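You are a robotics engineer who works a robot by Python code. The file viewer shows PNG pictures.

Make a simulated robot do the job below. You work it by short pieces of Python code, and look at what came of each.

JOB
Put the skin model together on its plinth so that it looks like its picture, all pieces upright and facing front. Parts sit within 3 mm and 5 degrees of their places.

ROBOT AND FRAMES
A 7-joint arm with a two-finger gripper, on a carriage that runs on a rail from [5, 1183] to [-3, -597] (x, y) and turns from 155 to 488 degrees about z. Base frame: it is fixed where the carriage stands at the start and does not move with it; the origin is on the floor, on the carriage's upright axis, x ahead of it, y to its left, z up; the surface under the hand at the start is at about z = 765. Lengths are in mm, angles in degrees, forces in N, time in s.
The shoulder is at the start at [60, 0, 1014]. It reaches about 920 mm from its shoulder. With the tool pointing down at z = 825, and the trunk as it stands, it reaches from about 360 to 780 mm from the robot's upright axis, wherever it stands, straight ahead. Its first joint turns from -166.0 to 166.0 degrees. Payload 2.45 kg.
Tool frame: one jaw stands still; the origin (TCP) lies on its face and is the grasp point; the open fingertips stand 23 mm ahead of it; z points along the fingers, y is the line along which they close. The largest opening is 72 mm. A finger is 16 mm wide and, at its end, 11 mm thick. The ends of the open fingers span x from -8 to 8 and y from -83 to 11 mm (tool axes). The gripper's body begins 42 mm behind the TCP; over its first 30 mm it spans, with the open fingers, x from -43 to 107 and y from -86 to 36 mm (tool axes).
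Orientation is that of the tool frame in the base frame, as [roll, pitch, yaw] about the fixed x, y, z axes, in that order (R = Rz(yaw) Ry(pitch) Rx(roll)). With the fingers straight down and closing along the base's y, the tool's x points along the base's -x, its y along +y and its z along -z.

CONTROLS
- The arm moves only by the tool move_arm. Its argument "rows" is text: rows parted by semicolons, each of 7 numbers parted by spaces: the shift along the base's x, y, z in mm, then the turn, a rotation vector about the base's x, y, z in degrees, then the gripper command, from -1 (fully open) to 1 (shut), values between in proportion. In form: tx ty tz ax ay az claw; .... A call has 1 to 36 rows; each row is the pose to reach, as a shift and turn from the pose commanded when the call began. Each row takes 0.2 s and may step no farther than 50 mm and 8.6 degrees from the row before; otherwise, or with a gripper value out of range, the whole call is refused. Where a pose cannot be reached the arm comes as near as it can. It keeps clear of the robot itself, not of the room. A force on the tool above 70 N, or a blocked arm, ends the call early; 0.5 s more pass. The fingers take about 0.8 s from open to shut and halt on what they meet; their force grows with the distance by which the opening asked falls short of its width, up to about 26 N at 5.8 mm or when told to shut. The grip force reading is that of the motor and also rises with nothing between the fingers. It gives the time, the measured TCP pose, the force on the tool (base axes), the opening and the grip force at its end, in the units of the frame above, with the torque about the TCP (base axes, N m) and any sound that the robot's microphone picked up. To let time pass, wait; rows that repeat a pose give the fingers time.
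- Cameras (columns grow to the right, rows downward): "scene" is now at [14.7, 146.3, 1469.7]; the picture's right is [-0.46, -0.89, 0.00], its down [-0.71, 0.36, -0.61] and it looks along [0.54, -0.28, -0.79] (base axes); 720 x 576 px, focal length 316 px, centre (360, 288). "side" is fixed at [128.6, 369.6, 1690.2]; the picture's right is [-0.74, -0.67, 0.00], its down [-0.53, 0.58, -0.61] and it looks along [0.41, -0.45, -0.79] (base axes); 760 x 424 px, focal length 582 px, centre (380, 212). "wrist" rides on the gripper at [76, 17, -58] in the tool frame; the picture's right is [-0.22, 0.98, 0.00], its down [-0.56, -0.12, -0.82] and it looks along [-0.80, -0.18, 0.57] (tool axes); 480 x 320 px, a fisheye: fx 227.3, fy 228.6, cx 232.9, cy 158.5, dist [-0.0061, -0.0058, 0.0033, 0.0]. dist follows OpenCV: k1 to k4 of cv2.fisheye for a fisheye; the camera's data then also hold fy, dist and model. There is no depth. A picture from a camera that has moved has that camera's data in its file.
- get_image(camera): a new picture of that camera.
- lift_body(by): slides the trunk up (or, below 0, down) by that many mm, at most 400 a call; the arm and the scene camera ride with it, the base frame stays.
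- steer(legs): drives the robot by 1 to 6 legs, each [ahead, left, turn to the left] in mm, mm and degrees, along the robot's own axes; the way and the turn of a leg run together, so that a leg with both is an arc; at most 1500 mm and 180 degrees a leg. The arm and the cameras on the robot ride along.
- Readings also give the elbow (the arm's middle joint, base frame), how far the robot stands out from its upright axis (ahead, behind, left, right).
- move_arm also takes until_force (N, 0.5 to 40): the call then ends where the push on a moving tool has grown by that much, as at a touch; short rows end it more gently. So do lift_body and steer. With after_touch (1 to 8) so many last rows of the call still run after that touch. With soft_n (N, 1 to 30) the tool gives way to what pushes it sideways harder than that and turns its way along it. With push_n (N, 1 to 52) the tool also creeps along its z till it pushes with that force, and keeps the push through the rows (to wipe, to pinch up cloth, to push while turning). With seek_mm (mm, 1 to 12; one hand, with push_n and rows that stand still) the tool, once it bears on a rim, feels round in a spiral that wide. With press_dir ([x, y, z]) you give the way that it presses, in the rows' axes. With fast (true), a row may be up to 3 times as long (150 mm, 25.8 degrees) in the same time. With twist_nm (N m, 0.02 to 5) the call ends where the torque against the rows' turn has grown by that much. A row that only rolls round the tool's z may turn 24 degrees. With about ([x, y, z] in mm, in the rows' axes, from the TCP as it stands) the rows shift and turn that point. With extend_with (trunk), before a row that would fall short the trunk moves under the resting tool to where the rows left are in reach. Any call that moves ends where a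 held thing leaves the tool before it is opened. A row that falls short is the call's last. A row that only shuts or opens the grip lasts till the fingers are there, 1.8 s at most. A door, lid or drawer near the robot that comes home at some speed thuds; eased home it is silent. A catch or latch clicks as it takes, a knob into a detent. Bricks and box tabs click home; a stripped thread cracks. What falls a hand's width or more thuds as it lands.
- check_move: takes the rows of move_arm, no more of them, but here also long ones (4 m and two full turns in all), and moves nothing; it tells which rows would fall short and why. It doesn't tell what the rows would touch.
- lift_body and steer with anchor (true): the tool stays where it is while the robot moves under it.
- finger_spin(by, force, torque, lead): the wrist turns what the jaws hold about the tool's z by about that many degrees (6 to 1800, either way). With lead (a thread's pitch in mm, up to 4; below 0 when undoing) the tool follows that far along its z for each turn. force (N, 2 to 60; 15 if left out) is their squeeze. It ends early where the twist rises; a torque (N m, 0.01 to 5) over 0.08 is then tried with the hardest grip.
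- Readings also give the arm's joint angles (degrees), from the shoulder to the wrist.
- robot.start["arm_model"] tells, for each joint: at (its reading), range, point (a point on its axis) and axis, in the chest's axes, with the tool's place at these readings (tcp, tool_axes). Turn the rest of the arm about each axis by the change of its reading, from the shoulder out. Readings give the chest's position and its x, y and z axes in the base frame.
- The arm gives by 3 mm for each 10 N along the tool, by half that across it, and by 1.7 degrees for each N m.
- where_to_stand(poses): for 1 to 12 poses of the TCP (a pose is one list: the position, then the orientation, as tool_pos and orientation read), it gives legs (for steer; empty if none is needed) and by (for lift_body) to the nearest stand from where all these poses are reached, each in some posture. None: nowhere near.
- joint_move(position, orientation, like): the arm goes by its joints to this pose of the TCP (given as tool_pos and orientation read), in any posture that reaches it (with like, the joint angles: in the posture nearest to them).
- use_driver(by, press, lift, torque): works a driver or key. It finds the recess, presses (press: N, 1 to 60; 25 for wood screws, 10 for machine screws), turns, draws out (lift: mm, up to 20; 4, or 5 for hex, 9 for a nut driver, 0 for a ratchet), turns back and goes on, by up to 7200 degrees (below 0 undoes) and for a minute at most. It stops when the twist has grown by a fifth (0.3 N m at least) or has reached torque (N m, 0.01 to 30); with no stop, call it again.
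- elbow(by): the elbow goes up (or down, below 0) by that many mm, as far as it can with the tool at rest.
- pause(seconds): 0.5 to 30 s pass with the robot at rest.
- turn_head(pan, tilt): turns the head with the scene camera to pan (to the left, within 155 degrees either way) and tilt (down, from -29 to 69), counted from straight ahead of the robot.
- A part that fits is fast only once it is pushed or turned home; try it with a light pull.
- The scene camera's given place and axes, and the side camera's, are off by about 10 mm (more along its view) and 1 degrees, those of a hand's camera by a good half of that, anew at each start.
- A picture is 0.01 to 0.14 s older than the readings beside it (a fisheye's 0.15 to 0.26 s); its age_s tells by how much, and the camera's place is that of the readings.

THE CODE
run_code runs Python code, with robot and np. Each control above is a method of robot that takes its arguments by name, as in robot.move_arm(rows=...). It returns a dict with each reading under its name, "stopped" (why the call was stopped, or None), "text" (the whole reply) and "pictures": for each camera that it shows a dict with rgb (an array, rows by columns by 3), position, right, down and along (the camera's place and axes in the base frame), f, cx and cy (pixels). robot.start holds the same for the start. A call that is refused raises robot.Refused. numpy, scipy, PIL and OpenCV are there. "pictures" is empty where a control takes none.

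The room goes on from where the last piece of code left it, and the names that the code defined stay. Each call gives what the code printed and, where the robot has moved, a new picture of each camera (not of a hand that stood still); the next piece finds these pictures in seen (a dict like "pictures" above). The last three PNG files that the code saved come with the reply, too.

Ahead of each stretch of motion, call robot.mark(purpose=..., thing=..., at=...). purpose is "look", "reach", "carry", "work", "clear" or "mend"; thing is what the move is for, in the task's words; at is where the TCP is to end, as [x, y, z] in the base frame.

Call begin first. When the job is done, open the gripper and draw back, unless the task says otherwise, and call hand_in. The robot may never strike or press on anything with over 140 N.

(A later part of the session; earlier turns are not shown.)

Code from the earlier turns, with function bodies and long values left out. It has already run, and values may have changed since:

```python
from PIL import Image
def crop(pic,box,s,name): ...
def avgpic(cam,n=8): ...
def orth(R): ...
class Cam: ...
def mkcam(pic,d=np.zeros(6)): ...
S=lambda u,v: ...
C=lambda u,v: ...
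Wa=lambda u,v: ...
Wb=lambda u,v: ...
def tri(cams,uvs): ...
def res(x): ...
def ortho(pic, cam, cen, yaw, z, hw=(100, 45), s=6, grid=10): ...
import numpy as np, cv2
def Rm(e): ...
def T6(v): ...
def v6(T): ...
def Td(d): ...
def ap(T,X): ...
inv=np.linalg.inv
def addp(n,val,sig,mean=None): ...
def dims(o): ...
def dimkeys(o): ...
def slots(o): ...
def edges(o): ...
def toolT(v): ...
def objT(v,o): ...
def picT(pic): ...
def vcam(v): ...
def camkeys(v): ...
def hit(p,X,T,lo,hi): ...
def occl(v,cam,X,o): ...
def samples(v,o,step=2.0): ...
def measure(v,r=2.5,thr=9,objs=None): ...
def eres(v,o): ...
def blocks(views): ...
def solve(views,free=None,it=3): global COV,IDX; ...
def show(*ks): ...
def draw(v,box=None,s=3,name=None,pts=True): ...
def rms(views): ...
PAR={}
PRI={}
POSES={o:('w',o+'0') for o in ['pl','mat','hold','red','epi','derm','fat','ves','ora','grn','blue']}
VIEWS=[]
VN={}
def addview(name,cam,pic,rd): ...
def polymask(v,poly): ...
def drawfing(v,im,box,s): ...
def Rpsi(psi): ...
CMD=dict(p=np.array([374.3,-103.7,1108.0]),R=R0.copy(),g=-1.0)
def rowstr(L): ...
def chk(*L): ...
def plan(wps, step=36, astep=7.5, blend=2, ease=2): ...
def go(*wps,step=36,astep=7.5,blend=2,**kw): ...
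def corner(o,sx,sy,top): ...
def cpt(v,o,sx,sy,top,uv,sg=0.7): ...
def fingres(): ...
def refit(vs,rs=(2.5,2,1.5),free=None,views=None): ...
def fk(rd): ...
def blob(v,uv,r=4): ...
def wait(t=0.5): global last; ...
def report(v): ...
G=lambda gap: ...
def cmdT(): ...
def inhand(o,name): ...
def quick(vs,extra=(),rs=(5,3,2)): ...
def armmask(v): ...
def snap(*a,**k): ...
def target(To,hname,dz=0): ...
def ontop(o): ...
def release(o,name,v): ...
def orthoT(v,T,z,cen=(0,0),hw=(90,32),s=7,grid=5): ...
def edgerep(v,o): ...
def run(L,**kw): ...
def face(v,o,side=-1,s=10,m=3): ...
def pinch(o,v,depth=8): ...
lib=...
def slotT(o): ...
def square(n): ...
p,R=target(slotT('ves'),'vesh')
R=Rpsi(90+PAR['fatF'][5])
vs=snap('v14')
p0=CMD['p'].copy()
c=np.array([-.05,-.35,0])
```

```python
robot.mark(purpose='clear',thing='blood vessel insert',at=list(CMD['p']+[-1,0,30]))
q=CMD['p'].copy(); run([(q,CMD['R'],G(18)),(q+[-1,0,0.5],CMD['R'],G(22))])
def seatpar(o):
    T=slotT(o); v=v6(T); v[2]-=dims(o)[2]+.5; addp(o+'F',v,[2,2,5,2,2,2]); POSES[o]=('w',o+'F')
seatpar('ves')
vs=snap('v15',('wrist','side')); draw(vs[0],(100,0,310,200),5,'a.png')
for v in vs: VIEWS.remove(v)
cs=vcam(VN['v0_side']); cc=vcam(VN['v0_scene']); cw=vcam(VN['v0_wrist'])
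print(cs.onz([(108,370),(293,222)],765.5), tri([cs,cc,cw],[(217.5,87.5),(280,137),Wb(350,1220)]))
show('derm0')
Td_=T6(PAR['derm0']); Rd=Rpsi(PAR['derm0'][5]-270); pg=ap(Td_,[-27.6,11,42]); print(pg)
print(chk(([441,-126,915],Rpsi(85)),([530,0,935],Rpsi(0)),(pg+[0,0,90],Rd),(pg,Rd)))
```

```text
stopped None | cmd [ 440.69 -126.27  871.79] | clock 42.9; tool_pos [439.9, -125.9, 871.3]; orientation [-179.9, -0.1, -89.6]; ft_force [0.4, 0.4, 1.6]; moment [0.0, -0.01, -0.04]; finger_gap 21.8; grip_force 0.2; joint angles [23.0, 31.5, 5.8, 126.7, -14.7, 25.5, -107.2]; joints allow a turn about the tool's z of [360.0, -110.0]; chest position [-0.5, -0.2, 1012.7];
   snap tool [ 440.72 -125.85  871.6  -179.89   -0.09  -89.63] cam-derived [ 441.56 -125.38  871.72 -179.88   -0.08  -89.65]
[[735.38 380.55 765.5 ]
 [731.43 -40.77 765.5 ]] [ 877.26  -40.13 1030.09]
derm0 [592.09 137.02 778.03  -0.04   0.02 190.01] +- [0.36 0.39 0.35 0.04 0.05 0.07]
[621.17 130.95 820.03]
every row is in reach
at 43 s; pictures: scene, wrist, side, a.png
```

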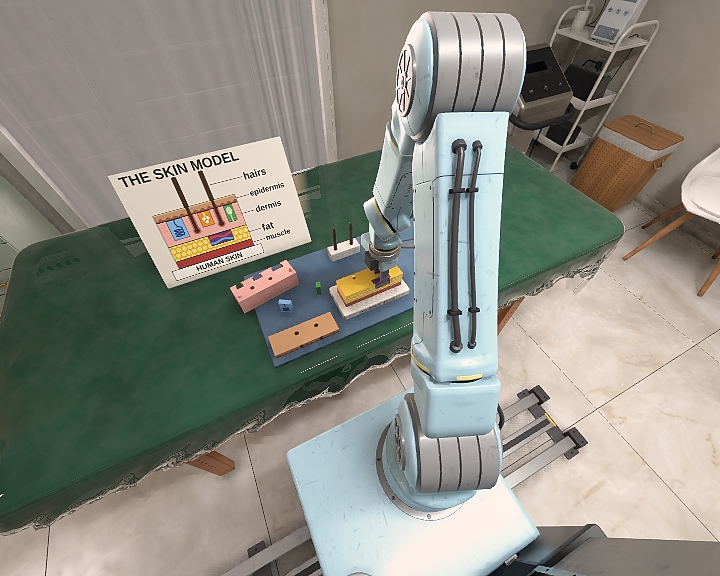

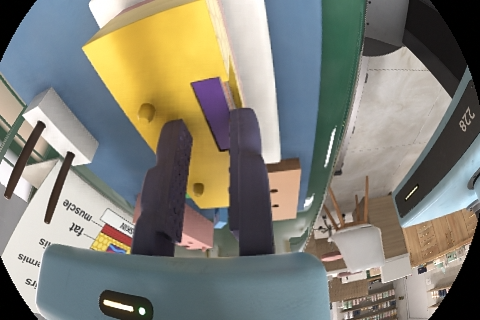

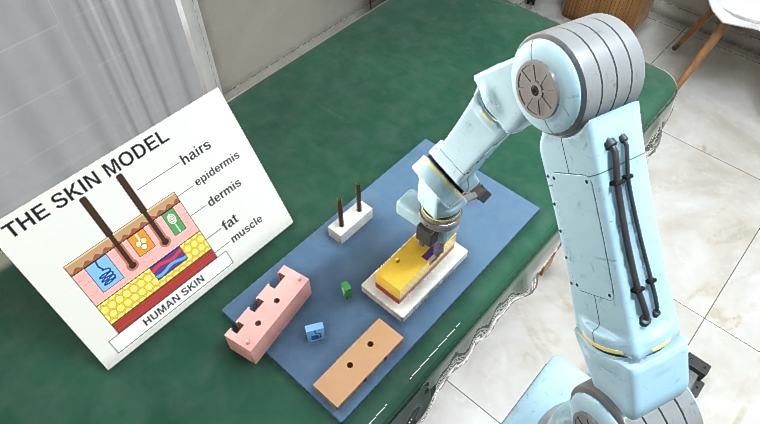

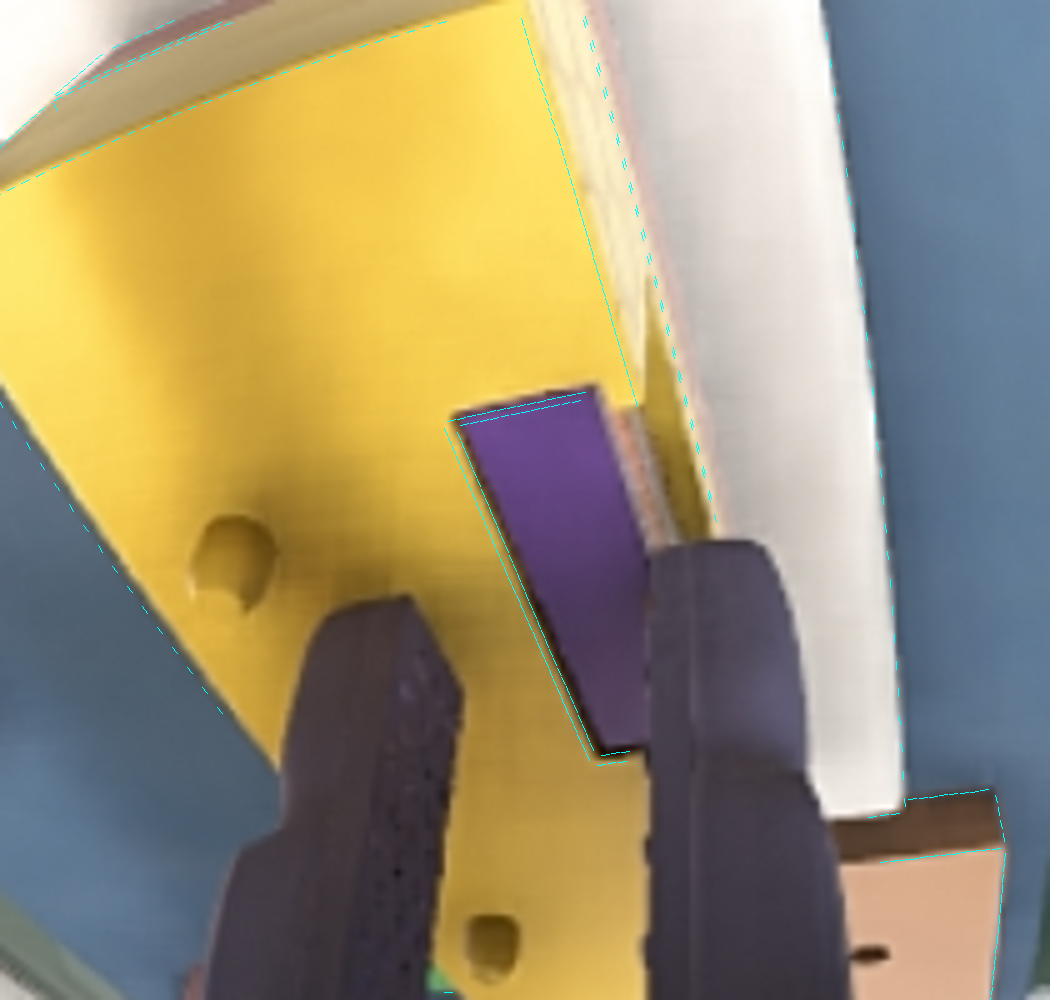

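```python
robot.mark(purpose='reach',thing='dermis layer',at=list(pg))
go(([440.5,-126,908],Rpsi(88),None,25),([530,5,930],Rpsi(5),G(50)),(ap(Td_,[-31,11,118]),Rd,G(68)),(ap(Td_,[-31,11,92]),Rd,None,20),astep=8.2)
wait()
vs=snap('v16'); quick(vs,['vesF']); report(vs[0]); show('derm0','vesF','fatF','c_wrist','slot','s_blue','s_ora','s_grn','holes','H_derm','slab'); rms(vs); edgerep(vs[0],'derm')
draw(vs[0],None,3,'a.png'); draw(vs[1],(330,170,510,330),6,'b.png');
```

```text
stopped None | cmd [624.51 131.51 870.03] | clock 48.5; tool_pos [625.1, 131.5, 870.5]; orientation [179.9, 0.2, 100.0]; ft_force [-0.5, -0.1, -0.3]; moment [0.05, 0.02, 0.04]; finger_gap 67.6; grip_force 0.1; joint angles [-36.1, 54.2, -38.7, 88.2, 23.6, 60.7, 47.5]; joints allow a turn about the tool's z of [190.0, -280.0]; chest position [1.1, 1.0, 1014.3];
   rest: clock 49.0; tool_pos [625.0, 131.7, 870.7]; orientation [179.9, 0.2, 100.1]; ft_force [0.0, 0.4, 0.6]; mean force [-0.05, 0.22, 0.03]; moment [0.0, 0.0, -0.03]; finger_gap 67.6; grip_force 0.1; joint angles [-36.1, 54.2, -38.7, 88.2, 23.6, 60.7, 47.5]; chest position [1.1, 1.1, 1014.3];
   snap tool [624.65 131.73 870.6  179.88   0.14  99.99] cam-derived [624.45 131.98 871.06 179.87   0.08  99.87]
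v16_wrist tool [624.79 131.61 870.75 179.9    0.02 100.06] | minus cmd [0.28 0.1  0.72] [-0.   -0.11  0.06] | minus reading [-0.21 -0.09  0.05] | minus cam [ 0.35 -0.37 -0.31]
derm0 [591.99 137.07 778.    -0.05   0.   190.04] +- [0.26 0.28 0.35 0.03 0.04 0.06]
vesF [ 447.82 -126.79  826.25    0.71   -0.02   -0.34] +- [0.71 1.03 0.45 0.72 1.5  1.41]
fatF [ 465.48 -103.74  815.91    0.11   -0.07    0.32] +- [0.2  0.22 0.35 0.05 0.11 0.09]
c_wrist [-0.18 -3.33  2.32  0.14  0.31 -0.07] +- [0.22 0.28 0.34 0.08 0.1  0.04]
slot [16.4   3.31  3.  ] +- [0.04 0.5  0.5 ]
s_blue [47.75 30.7  39.5 ] +- [0.14 0.24 1.  ]
s_ora [-9.02 24.52 30.  ] +- [0.12 0.22 1.  ]
s_grn [-57.85  18.17  34.5 ] +- [0.17 0.28 1.  ]
holes [  6.14  15.96 -33.86   4.84   4.82] +- [0.05 0.08 0.08 0.04 0.04]
H_derm [49.76] +- [0.1]
slab [ 55.23 160.09] +- [0.07 0.17]
v16_wrist wrist {'pl': (76, 0.34), 'red': (70, 0.14), 'epi': (134, 0.13), 'derm': (186, 0.14), 'fat': (102, 0.08), 'ves': (15, 0.22), 'ora': (16, 0.28), 'grn': (32, 0.17), 'blue': (87, 0.16)}
v16_side side {'pl': (13, 0.05), 'hold': (14, 0.13), 'red': (8, 0.07), 'epi': (51, 0.05), 'derm': (107, 0.08), 'fat': (53, 0.2), 'ves': (11, 0.23), 'ora': (23, 0.27)}
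v16_scene scene {'pl': (42, 0.2), 'hold': (46, 0.06), 'red': (19, 0.06), 'fat': (75, 0.09), 'ves': (14, 0.13), 'ora': (12, 0.11)}
   v16_wrist derm 0 [ 27.62 -80.05  49.76] [27.62 80.05 49.76] 36 mean -0.07 sd 0.07
   v16_wrist derm 2 [-27.62  80.05  49.76] [27.62 80.05 49.76] 20 mean -0.03 sd 0.41
   v16_wrist derm 6 [-27.62 -80.05   0.  ] [-27.62  80.05   0.  ] 21 mean 0.01 sd 0.14
   v16_wrist derm 12 [-11.22  32.4   49.76] [-11.22  63.1   49.76] 14 mean 0.21 sd 0.15
   v16_wrist derm 13 [-24.31  32.4   49.76] [-11.22  32.4   49.76] 8 mean -0.25 sd 0.17
   v16_wrist derm 14 [-24.31  63.1   49.76] [-11.22  63.1   49.76] 1 mean 0.38 sd 0.00
   v16_wrist derm 15 [-27.62  35.4   49.76] [-27.62   0.24  49.76] 13 mean -0.09 sd 0.37
   v16_wrist derm 16 [-11.22 -21.28  49.76] [-11.22   3.24  49.76] 19 mean 0.11 sd 0.12
   v16_wrist derm 17 [-24.31 -21.28  49.76] [-11.22 -21.28  49.76] 2 mean -1.19 sd 0.03
   v16_wrist derm 18 [-24.31   3.24  49.76] [-11.22   3.24  49.76] 11 mean 0.09 sd 0.16
   v16_wrist derm 19 [-27.62 -18.29  49.76] [-27.62 -51.76  49.76] 21 mean 0.13 sd 0.38
   v16_wrist derm 24 [10.98 15.86 49.76] [10.98 16.06 49.76] 1 mean -0.65 sd 0.00
   v16_wrist derm 25 [10.38 18.29 49.76] [10.28 18.46 49.76] 1 mean -0.50 sd 0.00
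   v16_wrist derm 26 [ 8.64 20.1  49.76] [ 8.47 20.2  49.76] 1 mean -0.18 sd 0.00
   v16_wrist derm 27 [ 6.24 20.8  49.76] [ 6.04 20.8  49.76] 1 mean -0.26 sd 0.00
   v16_wrist derm 28 [ 3.8  20.2  49.76] [ 3.63 20.1  49.76] 1 mean -0.64 sd 0.00
   v16_wrist derm 29 [ 1.99 18.46 49.76] [ 1.89 18.29 49.76] 1 mean -0.75 sd 0.00
   v16_wrist derm 30 [ 1.3  16.06 49.76] [ 1.3  15.86 49.76] 1 mean -0.85 sd 0.00
   v16_wrist derm 31 [ 1.89 13.62 49.76] [ 1.99 13.45 49.76] 1 mean -0.73 sd 0.00
   v16_wrist derm 32 [ 3.63 11.82 49.76] [ 3.8  11.72 49.76] 1 mean -0.82 sd 0.00
   v16_wrist derm 33 [ 6.04 11.12 49.76] [ 6.24 11.12 49.76] 1 mean -0.76 sd 0.00
   v16_wrist derm 34 [ 8.47 11.72 49.76] [ 8.64 11.82 49.76] 1 mean -1.07 sd 0.00
   v16_wrist derm 35 [10.28 13.45 49.76] [10.38 13.62 49.76] 1 mean -0.71 sd 0.00
   v16_wrist derm 36 [ 10.98 -33.96  49.76] [ 10.98 -33.76  49.76] 1 mean -0.88 sd 0.00
   v16_wrist derm 37 [ 10.38 -31.53  49.76] [ 10.28 -31.36  49.76] 1 mean -0.52 sd 0.00
   v16_wrist derm 38 [  8.64 -29.72  49.76] [  8.47 -29.62  49.76] 1 mean -0.30 sd 0.00
   v16_wrist derm 39 [  6.24 -29.02  49.76] [  6.04 -29.02  49.76] 1 mean -0.20 sd 0.00
   v16_wrist derm 40 [  3.8  -29.62  49.76] [  3.63 -29.72  49.76] 1 mean -0.35 sd 0.00
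   v16_wrist derm 41 [  1.99 -31.36  49.76] [  1.89 -31.53  49.76] 1 mean -0.51 sd 0.00
   v16_wrist derm 42 [  1.3  -33.76  49.76] [  1.3  -33.96  49.76] 1 mean -1.21 sd 0.00
   v16_wrist derm 47 [ 10.28 -36.37  49.76] [ 10.38 -36.2   49.76] 1 mean -1.31 sd 0.00
at 49 s; pictures: scene, wrist, side, a.png, b.png
```

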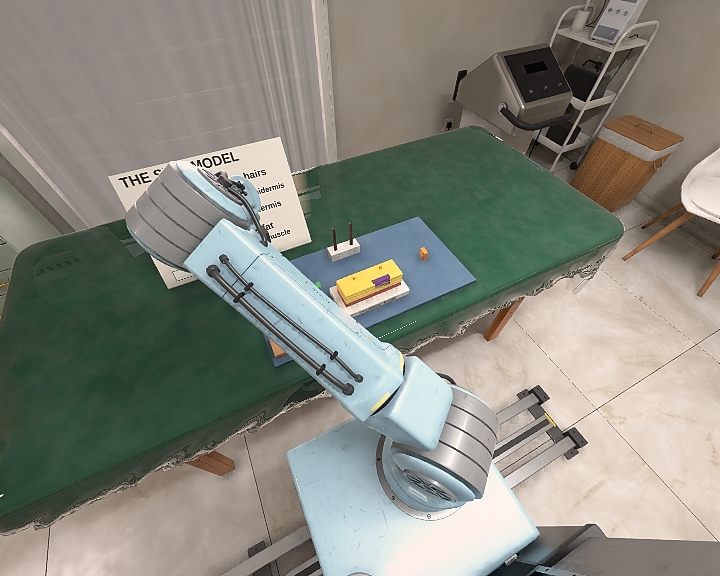

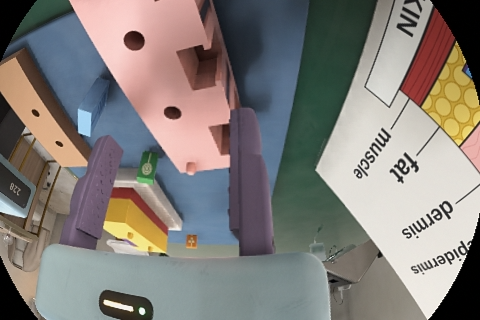

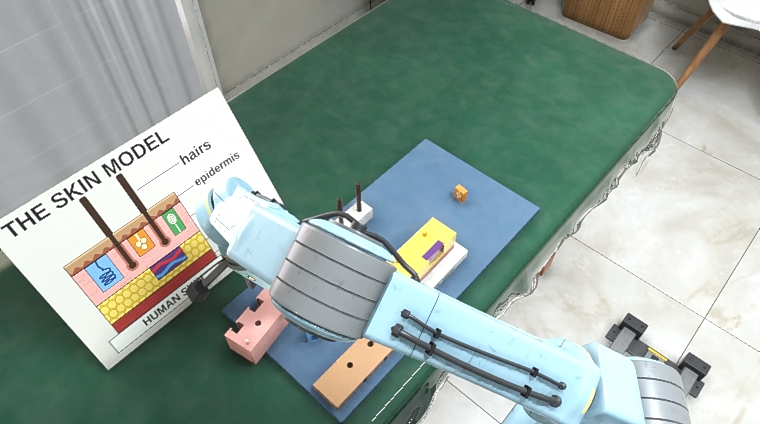

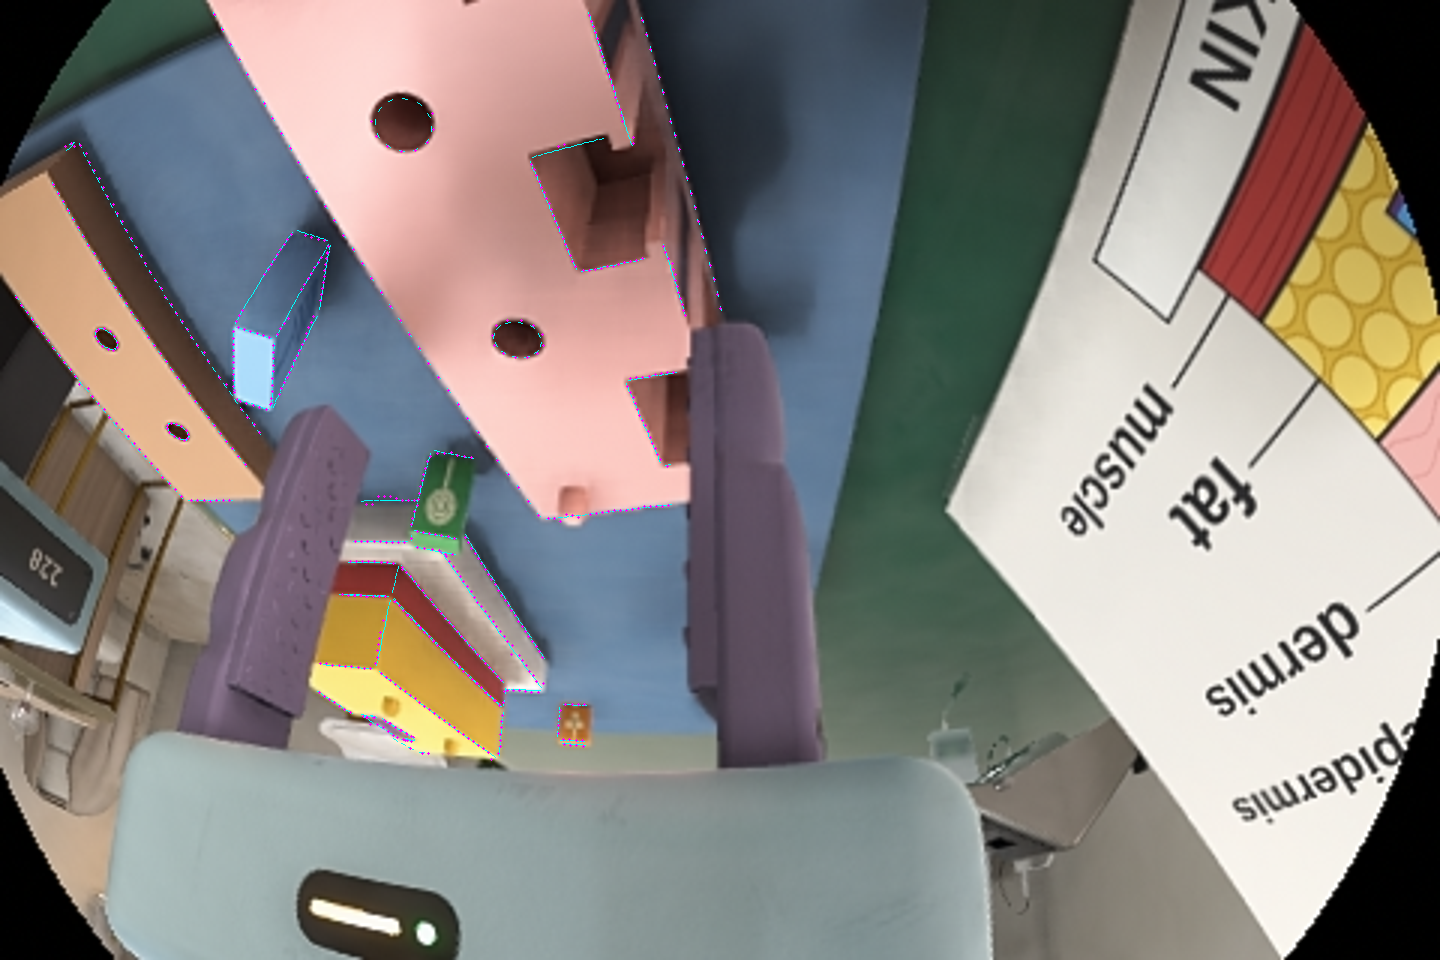

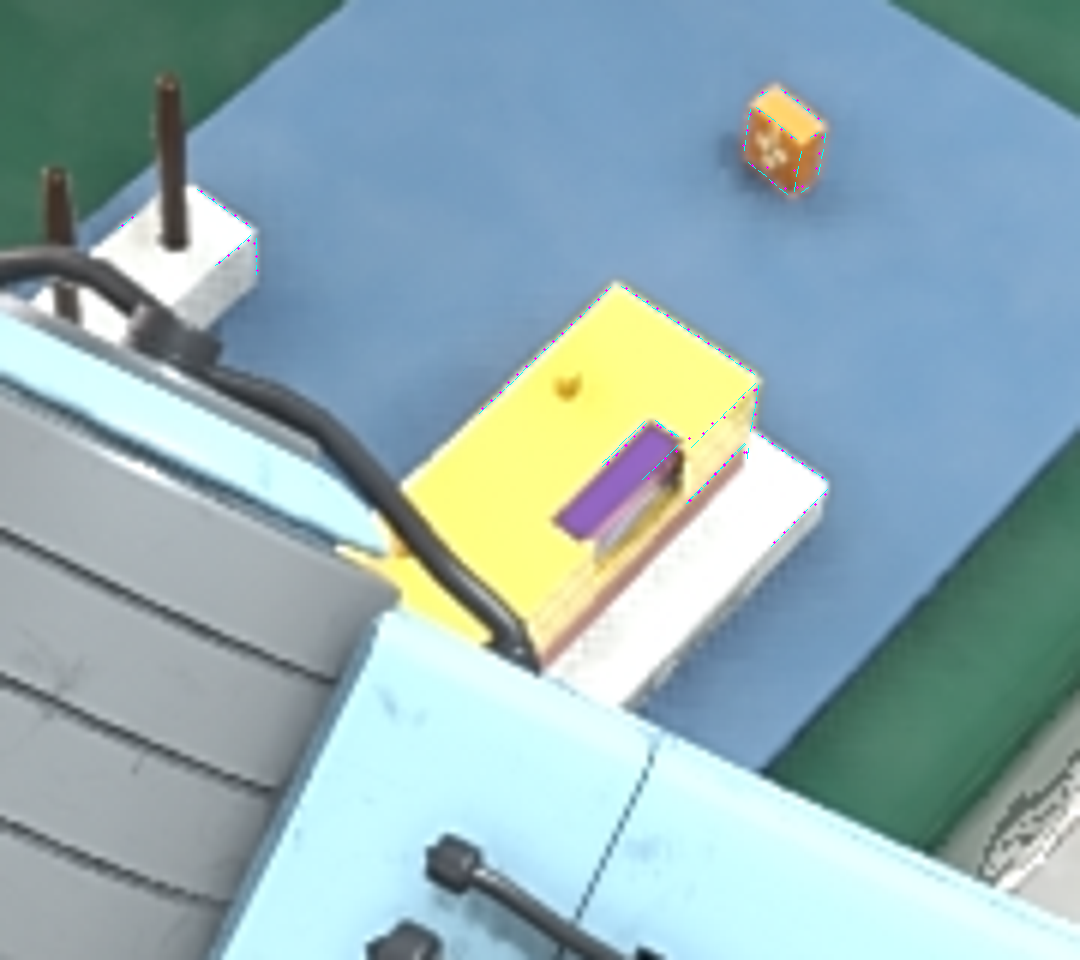

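```python
def gripslab(o,v,y,z,R):
    To=T6(PAR[POSES[o][1]]); off=toolT(v)[:3,3]-CMD['p']; hw=PAR['slab'][0]/2; H=dims(o)[2]
    go((ap(To,[-hw-2.5,y,H+23])-off,R,G(64),12),(ap(To,[-hw-1.5,y,z])-off,R,None,8),blend=1,until_force=8)
    if last['stopped']: return False
    q=ap(To,[-hw-.2,y,z])-off; run([(q,R,G(54)),(q,R,1),(q,R,1)])
    return 53<last['finger_gap']<56
if gripslab('derm',vs[0],11,49,Rd):
    inhand('derm','dermh'); vs=snap('v17',('wrist',)); quick(vs,['dermh']); show('dermh'); report(vs[0])
    p,R=target(ontop('fat'),'dermh'); print(p,v6(np.c_[R,p]))
    if abs(PAR['dermh'][0]-11)<2:
        robot.mark(purpose='carry',thing='dermis layer',at=list(p)); R=Rpsi(90.1)
        go((CMD['p']+[0,0,62],None,None,28),([560,70,930],Rpsi(-25)),([490,-20,935],Rpsi(40)),(p+[0,0,32],R),(p+[0,0,13],None,None,14))
        wait()
        addp('dermh2',PAR['dermh'],[1,1,1,1,1,1]); POSES['derm']=('h','dermh2')
        vs=snap('v18'); quick(vs,['dermh2']); show('dermh','dermh2','fatF'); report(vs[0]); rms(vs)
        print('derm on fat',v6(inv(ontop('fat'))@objT(vs[0],'derm')))
        draw(vs[0],None,3,'a.png'); draw(vs[1],(330,150,510,330),6,'b.png');
```

```text
stopped None | cmd [622.31 131.17 826.28] | clock 51.2; tool_pos [622.2, 130.6, 826.2]; orientation [179.9, 0.2, 100.1]; ft_force [0.4, -0.6, -1.5]; moment [0.01, -0.01, 0.0]; finger_gap 64.4; grip_force 0.0; joint angles [-35.0, 57.7, -36.3, 89.2, 27.9, 55.4, 47.1]; joints allow a turn about the tool's z of [190.0, -280.0]; chest position [1.1, 1.1, 1014.3];
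stopped None | cmd [621.03 130.94 826.28] | clock 52.5; tool_pos [620.0, 130.0, 825.8]; orientation [179.8, 0.2, 100.1]; ft_force [-0.9, 0.0, 0.7]; mean force [-0.31, 0.03, 0.03]; moment [0.0, -0.08, 0.02]; finger_gap 54.4; grip_force 25.5; joint angles [-35.1, 57.5, -36.3, 89.6, 28.1, 55.0, 47.0]; joints allow a turn about the tool's z of [190.0, -280.0]; chest position [1.2, 1.1, 1014.3];
   snap tool [620.77 130.57 826.01 179.76   0.15 100.06] cam-derived [621.28 130.77 825.95 179.72   0.1  100.01]
dermh [ 10.98 -27.58  48.12 179.94   0.07 -90.02] +- [0.24 0.18 0.34 0.08 0.09 0.09]
v17_wrist tool [621.05 130.76 826.39 179.85   0.07 100.12] | minus cmd [ 0.03 -0.18  0.11] [-0.05 -0.16  0.12] | minus reading [1.05 0.76 0.59] | minus cam [-0.23 -0.01  0.43]
[437.71 -92.99 895.79] [437.71 -92.99 895.79 179.93   0.06 -89.63]
stopped None | cmd [437.71 -92.99 908.79] | clock 59.3; tool_pos [438.8, -92.1, 909.1]; orientation [179.8, 0.0, -90.1]; ft_force [-0.1, 0.1, -3.4]; moment [0.03, 0.12, -0.06]; finger_gap 54.4; grip_force 25.9; joint angles [18.3, 25.6, 5.5, 127.8, -13.1, 31.2, -106.6]; joints allow a turn about the tool's z of [360.0, -110.0]; chest position [-0.2, -0.1, 1012.6];
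   rest: clock 59.8; tool_pos [438.7, -92.1, 909.1]; orientation [179.8, 0.0, -90.1]; ft_force [0.4, 0.1, -2.8]; mean force [0.29, -0.37, -2.77]; moment [-0.01, 0.11, 0.0]; finger_gap 54.4; grip_force 25.5; joint angles [18.2, 25.6, 5.4, 127.8, -13.1, 31.2, -106.6]; chest position [-0.3, -0.1, 1012.6];
   snap tool [438.42 -92.17 909.06 179.8    0.05 -90.1 ] cam-derived [438.85 -91.43 909.28 179.81   0.1  -90.11]
dermh [ 11.12 -27.53  48.05 179.96   0.05 -90.02] +- [0.22 0.18 0.32 0.07 0.08 0.08]
dermh2 [ 11.07 -27.53  48.09 180.01   0.08 -90.08] +- [0.22 0.18 0.32 0.08 0.08 0.08]
fatF [ 465.26 -103.67  815.86    0.1     0.03    0.4 ] +- [0.18 0.2  0.33 0.05 0.11 0.07]
v18_wrist tool [438.43 -92.55 909.64 179.83   0.05 -90.09] | minus cmd [0.72 0.44 0.84] [ 0.05  0.17 -0.19] | minus reading [-0.27 -0.45  0.54] | minus cam [-0.42 -1.13  0.36]
v18_wrist wrist {'pl': (22, 0.32), 'hold': (29, 0.05), 'red': (21, 0.37), 'epi': (67, 0.16), 'derm': (244, 0.1), 'fat': (42, 0.25)}
v18_side side {'pl': (105, 0.21), 'hold': (65, 0.13), 'red': (53, 0.06), 'epi': (133, 0.07), 'derm': (85, 0.21), 'fat': (80, 0.14), 'grn': (24, 0.16), 'blue': (27, 0.12)}
v18_scene scene {'pl': (61, 0.31), 'hold': (22, 0.09), 'red': (28, 0.08), 'epi': (106, 0.08), 'derm': (57, 0.11), 'fat': (47, 0.15), 'ves': (4, 0.14), 'grn': (11, 0.12), 'blue': (21, 0.19)}
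derm on fat [ 0.55  0.04 13.86  0.06  0.08 -0.41]
at 60 s; pictures: scene, wrist, side, a.png, b.png
```

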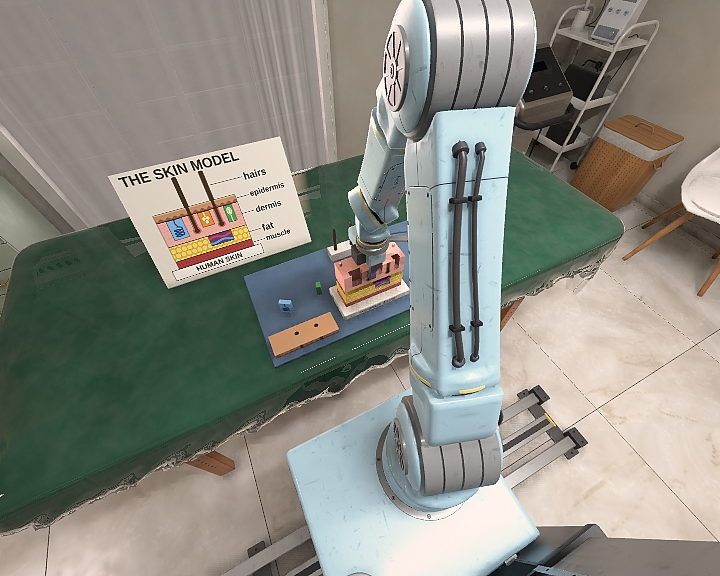

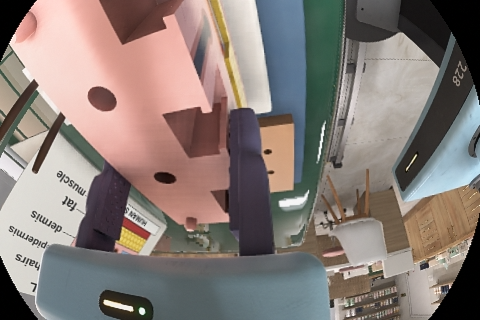

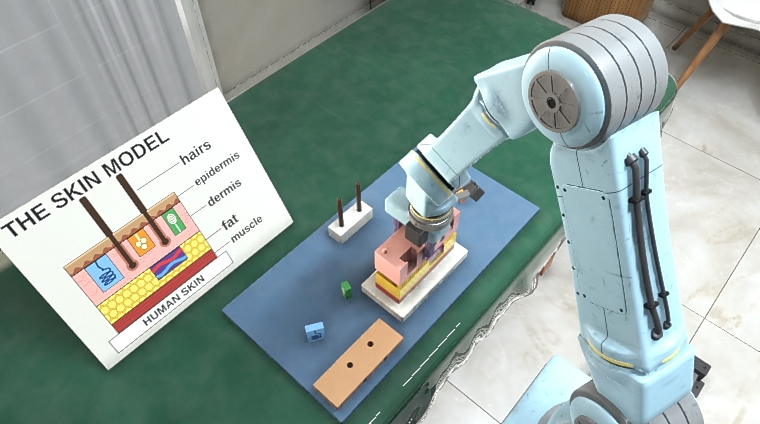

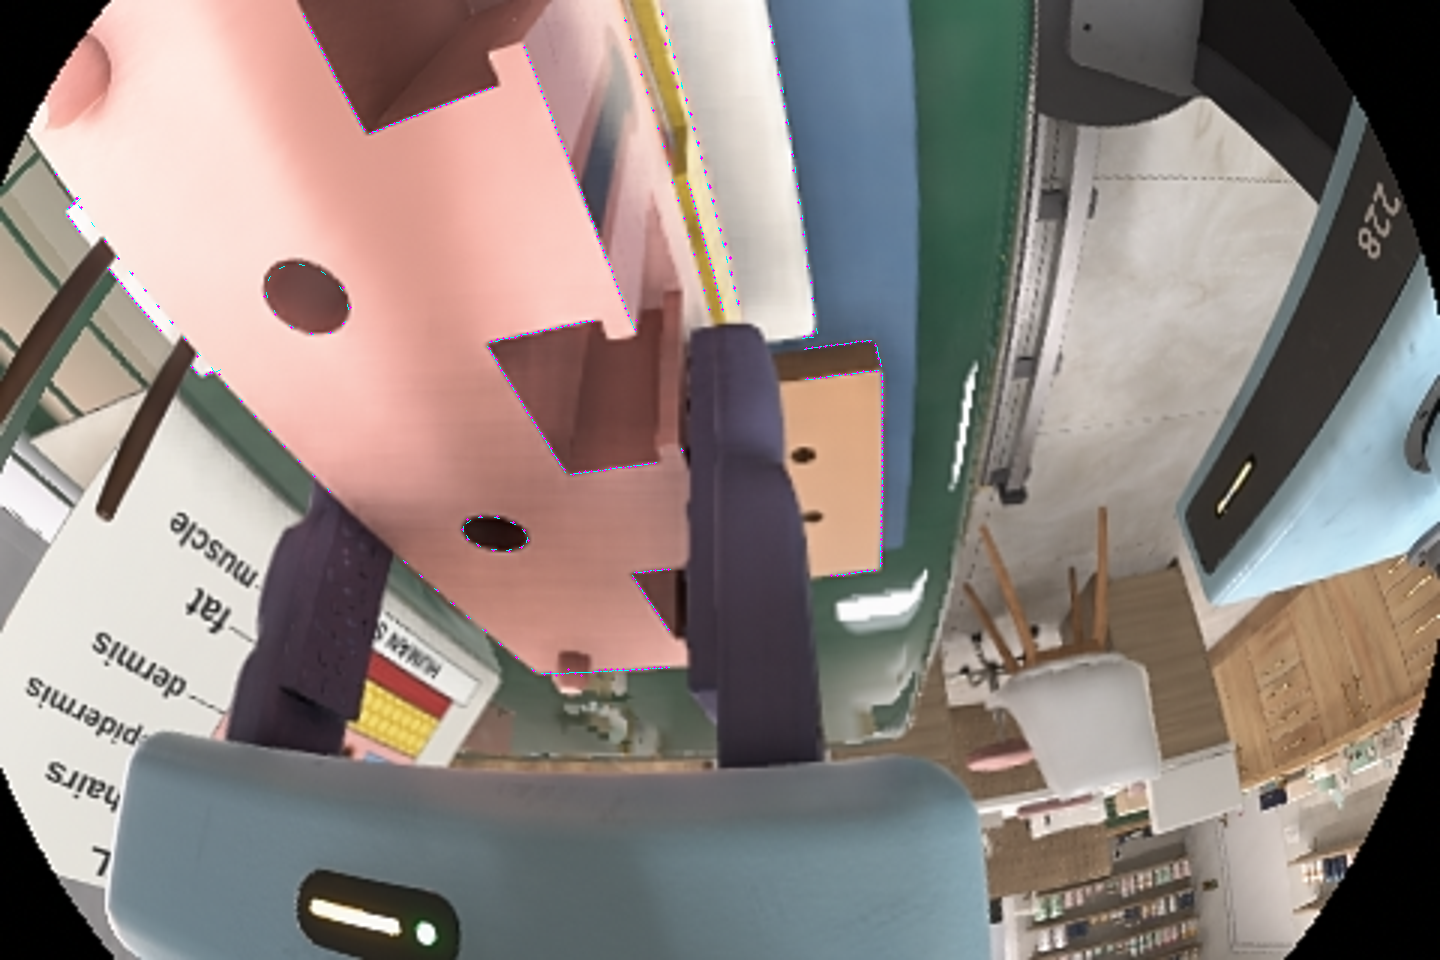

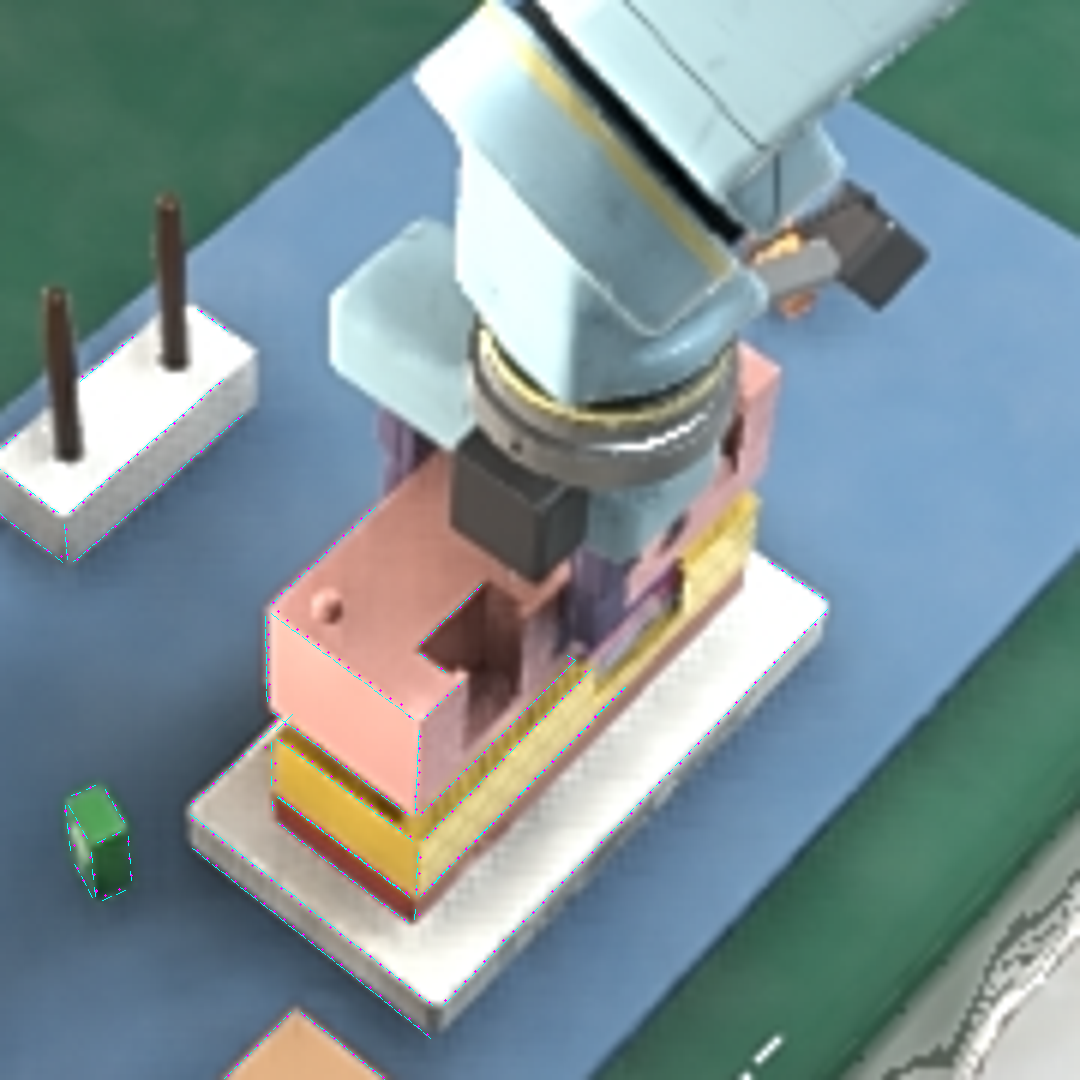

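```python
p0=CMD['p'].copy()
go((p0+[-.55,-.1,-3],Rpsi(90.3),None,4),(p0+[-.55,-.1,-15.6],None,None,2.5),blend=1,until_force=16)
wait()
addp('dermh3',PAR['dermh2'],[1,1,1,1,1,1]); POSES['derm']=('h','dermh3')
vs=snap('v19',free=False); quick(vs,['dermh3']); report(vs[0]); print('derm on fat',v6(inv(ontop('fat'))@objT(vs[0],'derm')))
show('blue0','d_blue','grn0','d_grn','ora0','d_ora','slot','s_blue','s_ora','s_grn','holes')
```

```text
stopped None | cmd [437.16 -93.09 893.19] | clock 61.5; tool_pos [436.2, -93.4, 896.0]; orientation [180.0, 0.1, -89.7]; ft_force [0.0, 0.1, 5.9]; moment [-0.09, 0.11, -0.08]; finger_gap 54.4; grip_force 25.9; joint angles [18.2, 27.4, 5.3, 128.4, -12.9, 28.3, -105.7]; joints allow a turn about the tool's z of [360.0, -110.0]; chest position [-0.7, -0.1, 1012.8];
   rest: clock 62.0; tool_pos [436.2, -93.4, 896.0]; orientation [180.0, 0.1, -89.7]; ft_force [-0.8, -0.2, 5.5]; mean force [-0.43, -0.22, 6.12]; moment [-0.06, 0.09, -0.06]; finger_gap 54.4; grip_force 26.3; joint angles [18.2, 27.4, 5.3, 128.4, -12.9, 28.3, -105.8]; chest position [-0.6, -0.1, 1012.6];
   snap tool [ 436.3   -92.65  896.03 -179.98    0.07  -89.76] cam-derived [ 436.41  -91.9   896.07 -179.96    0.04  -89.82]
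v19_wrist tool [ 435.97  -92.65  895.93 -179.84    0.09  -89.93] | minus cmd [-1.19  0.44  2.74] [ 0.09 -0.16 -0.23] | minus reading [-0.23  0.75 -0.07] | minus cam [-0.44 -0.75 -0.14]
derm on fat [-1.56  0.05  0.29  0.12 -0.22 -0.35]
blue0 [509.72 109.37 778.14   0.01   0.01 -32.3 ] +- [0.21 0.21 0.32 0.05 0.05 0.18]
d_blue [11.83 29.4  39.35] +- [0.07 0.16 0.12]
grn0 [ 527.6    14.54  778.14    0.01   -0.01 -111.09] +- [0.17 0.18 0.32 0.05 0.05 0.59]
d_grn [11.93 17.72 34.34] +- [0.14 0.14 0.12]
ora0 [ 511.57 -304.12  778.26    0.01    0.04  -97.95] +- [0.26 0.26 0.32 0.05 0.05 0.18]
d_ora [11.87 23.92 28.93] +- [0.05 0.07 0.09]
slot [16.35  3.3   2.99] +- [0.03 0.5  0.5 ]
s_blue [47.79 30.66 39.5 ] +- [0.12 0.22 1.  ]
s_ora [-9.1  25.13 30.  ] +- [0.08 0.07 1.  ]
s_grn [-57.71  18.41  34.5 ] +- [0.13 0.22 1.  ]
holes [  6.1   15.96 -33.89   5.22   4.84] +- [0.04 0.07 0.07 0.03 0.04]
at 62 s; pictures: scene, wrist, side
```

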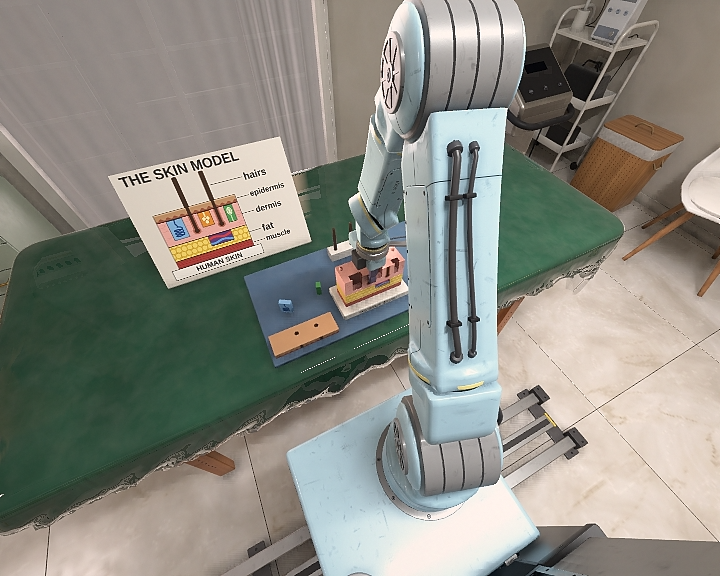

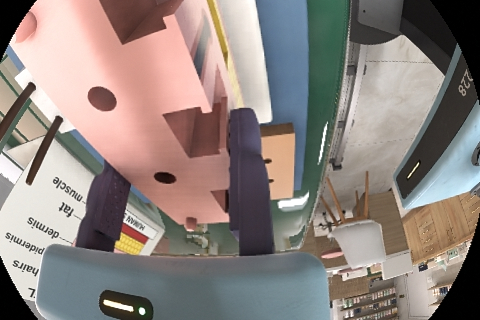

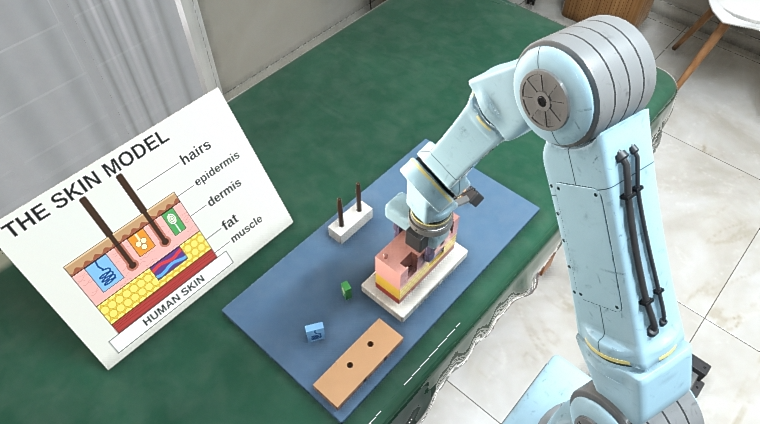

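```python
rms(vs)
draw(vs[0],None,3,'a.png'); draw(vs[1],(350,220,450,330),10,'b.png');
for v in vs: v['ignore']=('fat','red','pl','ves') if v['cam']=='wrist' else ()
PAR['n_v19_wrist'][:]=[0,-.7,0,0,0,0]
quick(vs,['dermh3'],(3,2)); report(vs[0]); print('derm on fat',v6(inv(ontop('fat'))@objT(vs[0],'derm')), v6(objT(vs[0],'derm'))); show('pl0','redF','fatF')
for o in ('red','fat','derm'): edgerep(vs[1],o)
```

```text
v19_wrist wrist {'pl': (22, 0.97), 'hold': (41, 0.14), 'red': (12, 0.34), 'epi': (64, 0.2), 'derm': (238, 0.1), 'fat': (14, 0.19)}
v19_side side {'pl': (102, 0.21), 'hold': (65, 0.13), 'red': (51, 0.07), 'epi': (133, 0.07), 'derm': (76, 0.28), 'fat': (69, 0.14), 'grn': (24, 0.19), 'blue': (27, 0.11)}
v19_scene scene {'pl': (60, 0.31), 'hold': (18, 0.07), 'red': (27, 0.09), 'epi': (106, 0.07), 'derm': (55, 0.23), 'fat': (43, 0.15), 'grn': (11, 0.16), 'blue': (20, 0.17)}
v19_wrist tool [ 436.7   -92.91  896.05 -179.94    0.11  -89.82] | minus cmd [-0.46  0.18  2.85] [ 0.11 -0.06 -0.12] | minus reading [0.5  0.49 0.05] | minus cam [ 0.3  -1.   -0.02]
derm on fat [-0.82 -0.18  0.35  0.15 -0.11 -0.21] [ 464.38 -103.87  847.94    0.15   -0.11    0.22]
pl0 [ 464.81 -103.97  778.17   -0.     -0.01   -0.27] +- [0.2  0.24 0.32 0.04 0.05 0.11]
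redF [ 465.19 -104.02  800.08    0.07    0.06    0.27] +- [0.17 0.19 0.32 0.05 0.12 0.08]
fatF [ 465.2  -103.69  815.85    0.1     0.05    0.43] +- [0.17 0.19 0.32 0.05 0.11 0.07]
   v19_side red 2 [-27.61  80.05  15.45] [27.61 80.05 15.45] 14 mean -0.05 sd 0.08
   v19_side red 5 [-27.61  80.05   0.  ] [27.61 80.05  0.  ] 13 mean -0.04 sd 0.04
   v19_side red 8 [-27.61  80.05   0.  ] [-27.61  80.05  15.45] 1 mean -0.88 sd 0.00
   v19_side red 10 [27.61 80.05  0.  ] [27.61 80.05 15.45] 1 mean -0.16 sd 0.00
   v19_side red 11 [-27.61  80.05  15.45] [-27.61 -80.05  15.45] 22 mean -0.07 sd 0.09
   v19_side fat 2 [-27.61  80.05  31.74] [27.61 80.05 31.74] 14 mean 0.10 sd 0.08
   v19_side fat 5 [-27.61  80.05   0.  ] [27.61 80.05  0.  ] 14 mean -0.15 sd 0.07
   v19_side fat 6 [-27.61 -80.05   0.  ] [-27.61  80.05   0.  ] 22 mean 0.08 sd 0.09
   v19_side fat 8 [-27.61  80.05   0.  ] [-27.61  80.05  31.74] 3 mean -0.37 sd 0.82
   v19_side fat 10 [27.61 80.05  0.  ] [27.61 80.05 31.74] 3 mean -0.62 sd 0.07
   v19_side fat 11 [-27.61  80.05  31.74] [-27.61  -0.35  31.74] 13 mean 0.50 sd 0.73
   v19_side derm 0 [ 27.61 -80.05  49.77] [27.61 80.05 49.77] 12 mean -0.43 sd 0.05
   v19_side derm 2 [-27.61  80.05  49.77] [27.61 80.05 49.77] 12 mean -0.21 sd 0.07
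   v19_side derm 5 [-27.61  80.05   0.  ] [27.61 80.05  0.  ] 14 mean 0.13 sd 0.11
   v19_side derm 6 [-27.61 -80.05   0.  ] [-27.61  80.05   0.  ] 12 mean -0.52 sd 0.62
   v19_side derm 8 [-27.61  80.05   0.  ] [-27.61  80.05  49.77] 6 mean 0.48 sd 0.14
   v19_side derm 10 [27.61 80.05  0.  ] [27.61 80.05 49.77] 7 mean 0.46 sd 0.08
   v19_side derm 11 [-27.61  80.05  49.77] [-27.61  60.14  49.77] 4 mean 0.36 sd 0.14
   v19_side derm 12 [-11.26  32.49  49.77] [-11.26  63.13  49.77] 7 mean -0.19 sd 0.04
   v19_side derm 14 [-24.31  63.13  49.77] [-11.26  63.13  49.77] 2 mean 0.08 sd 0.02
at 62 s; pictures: a.png, b.png
```

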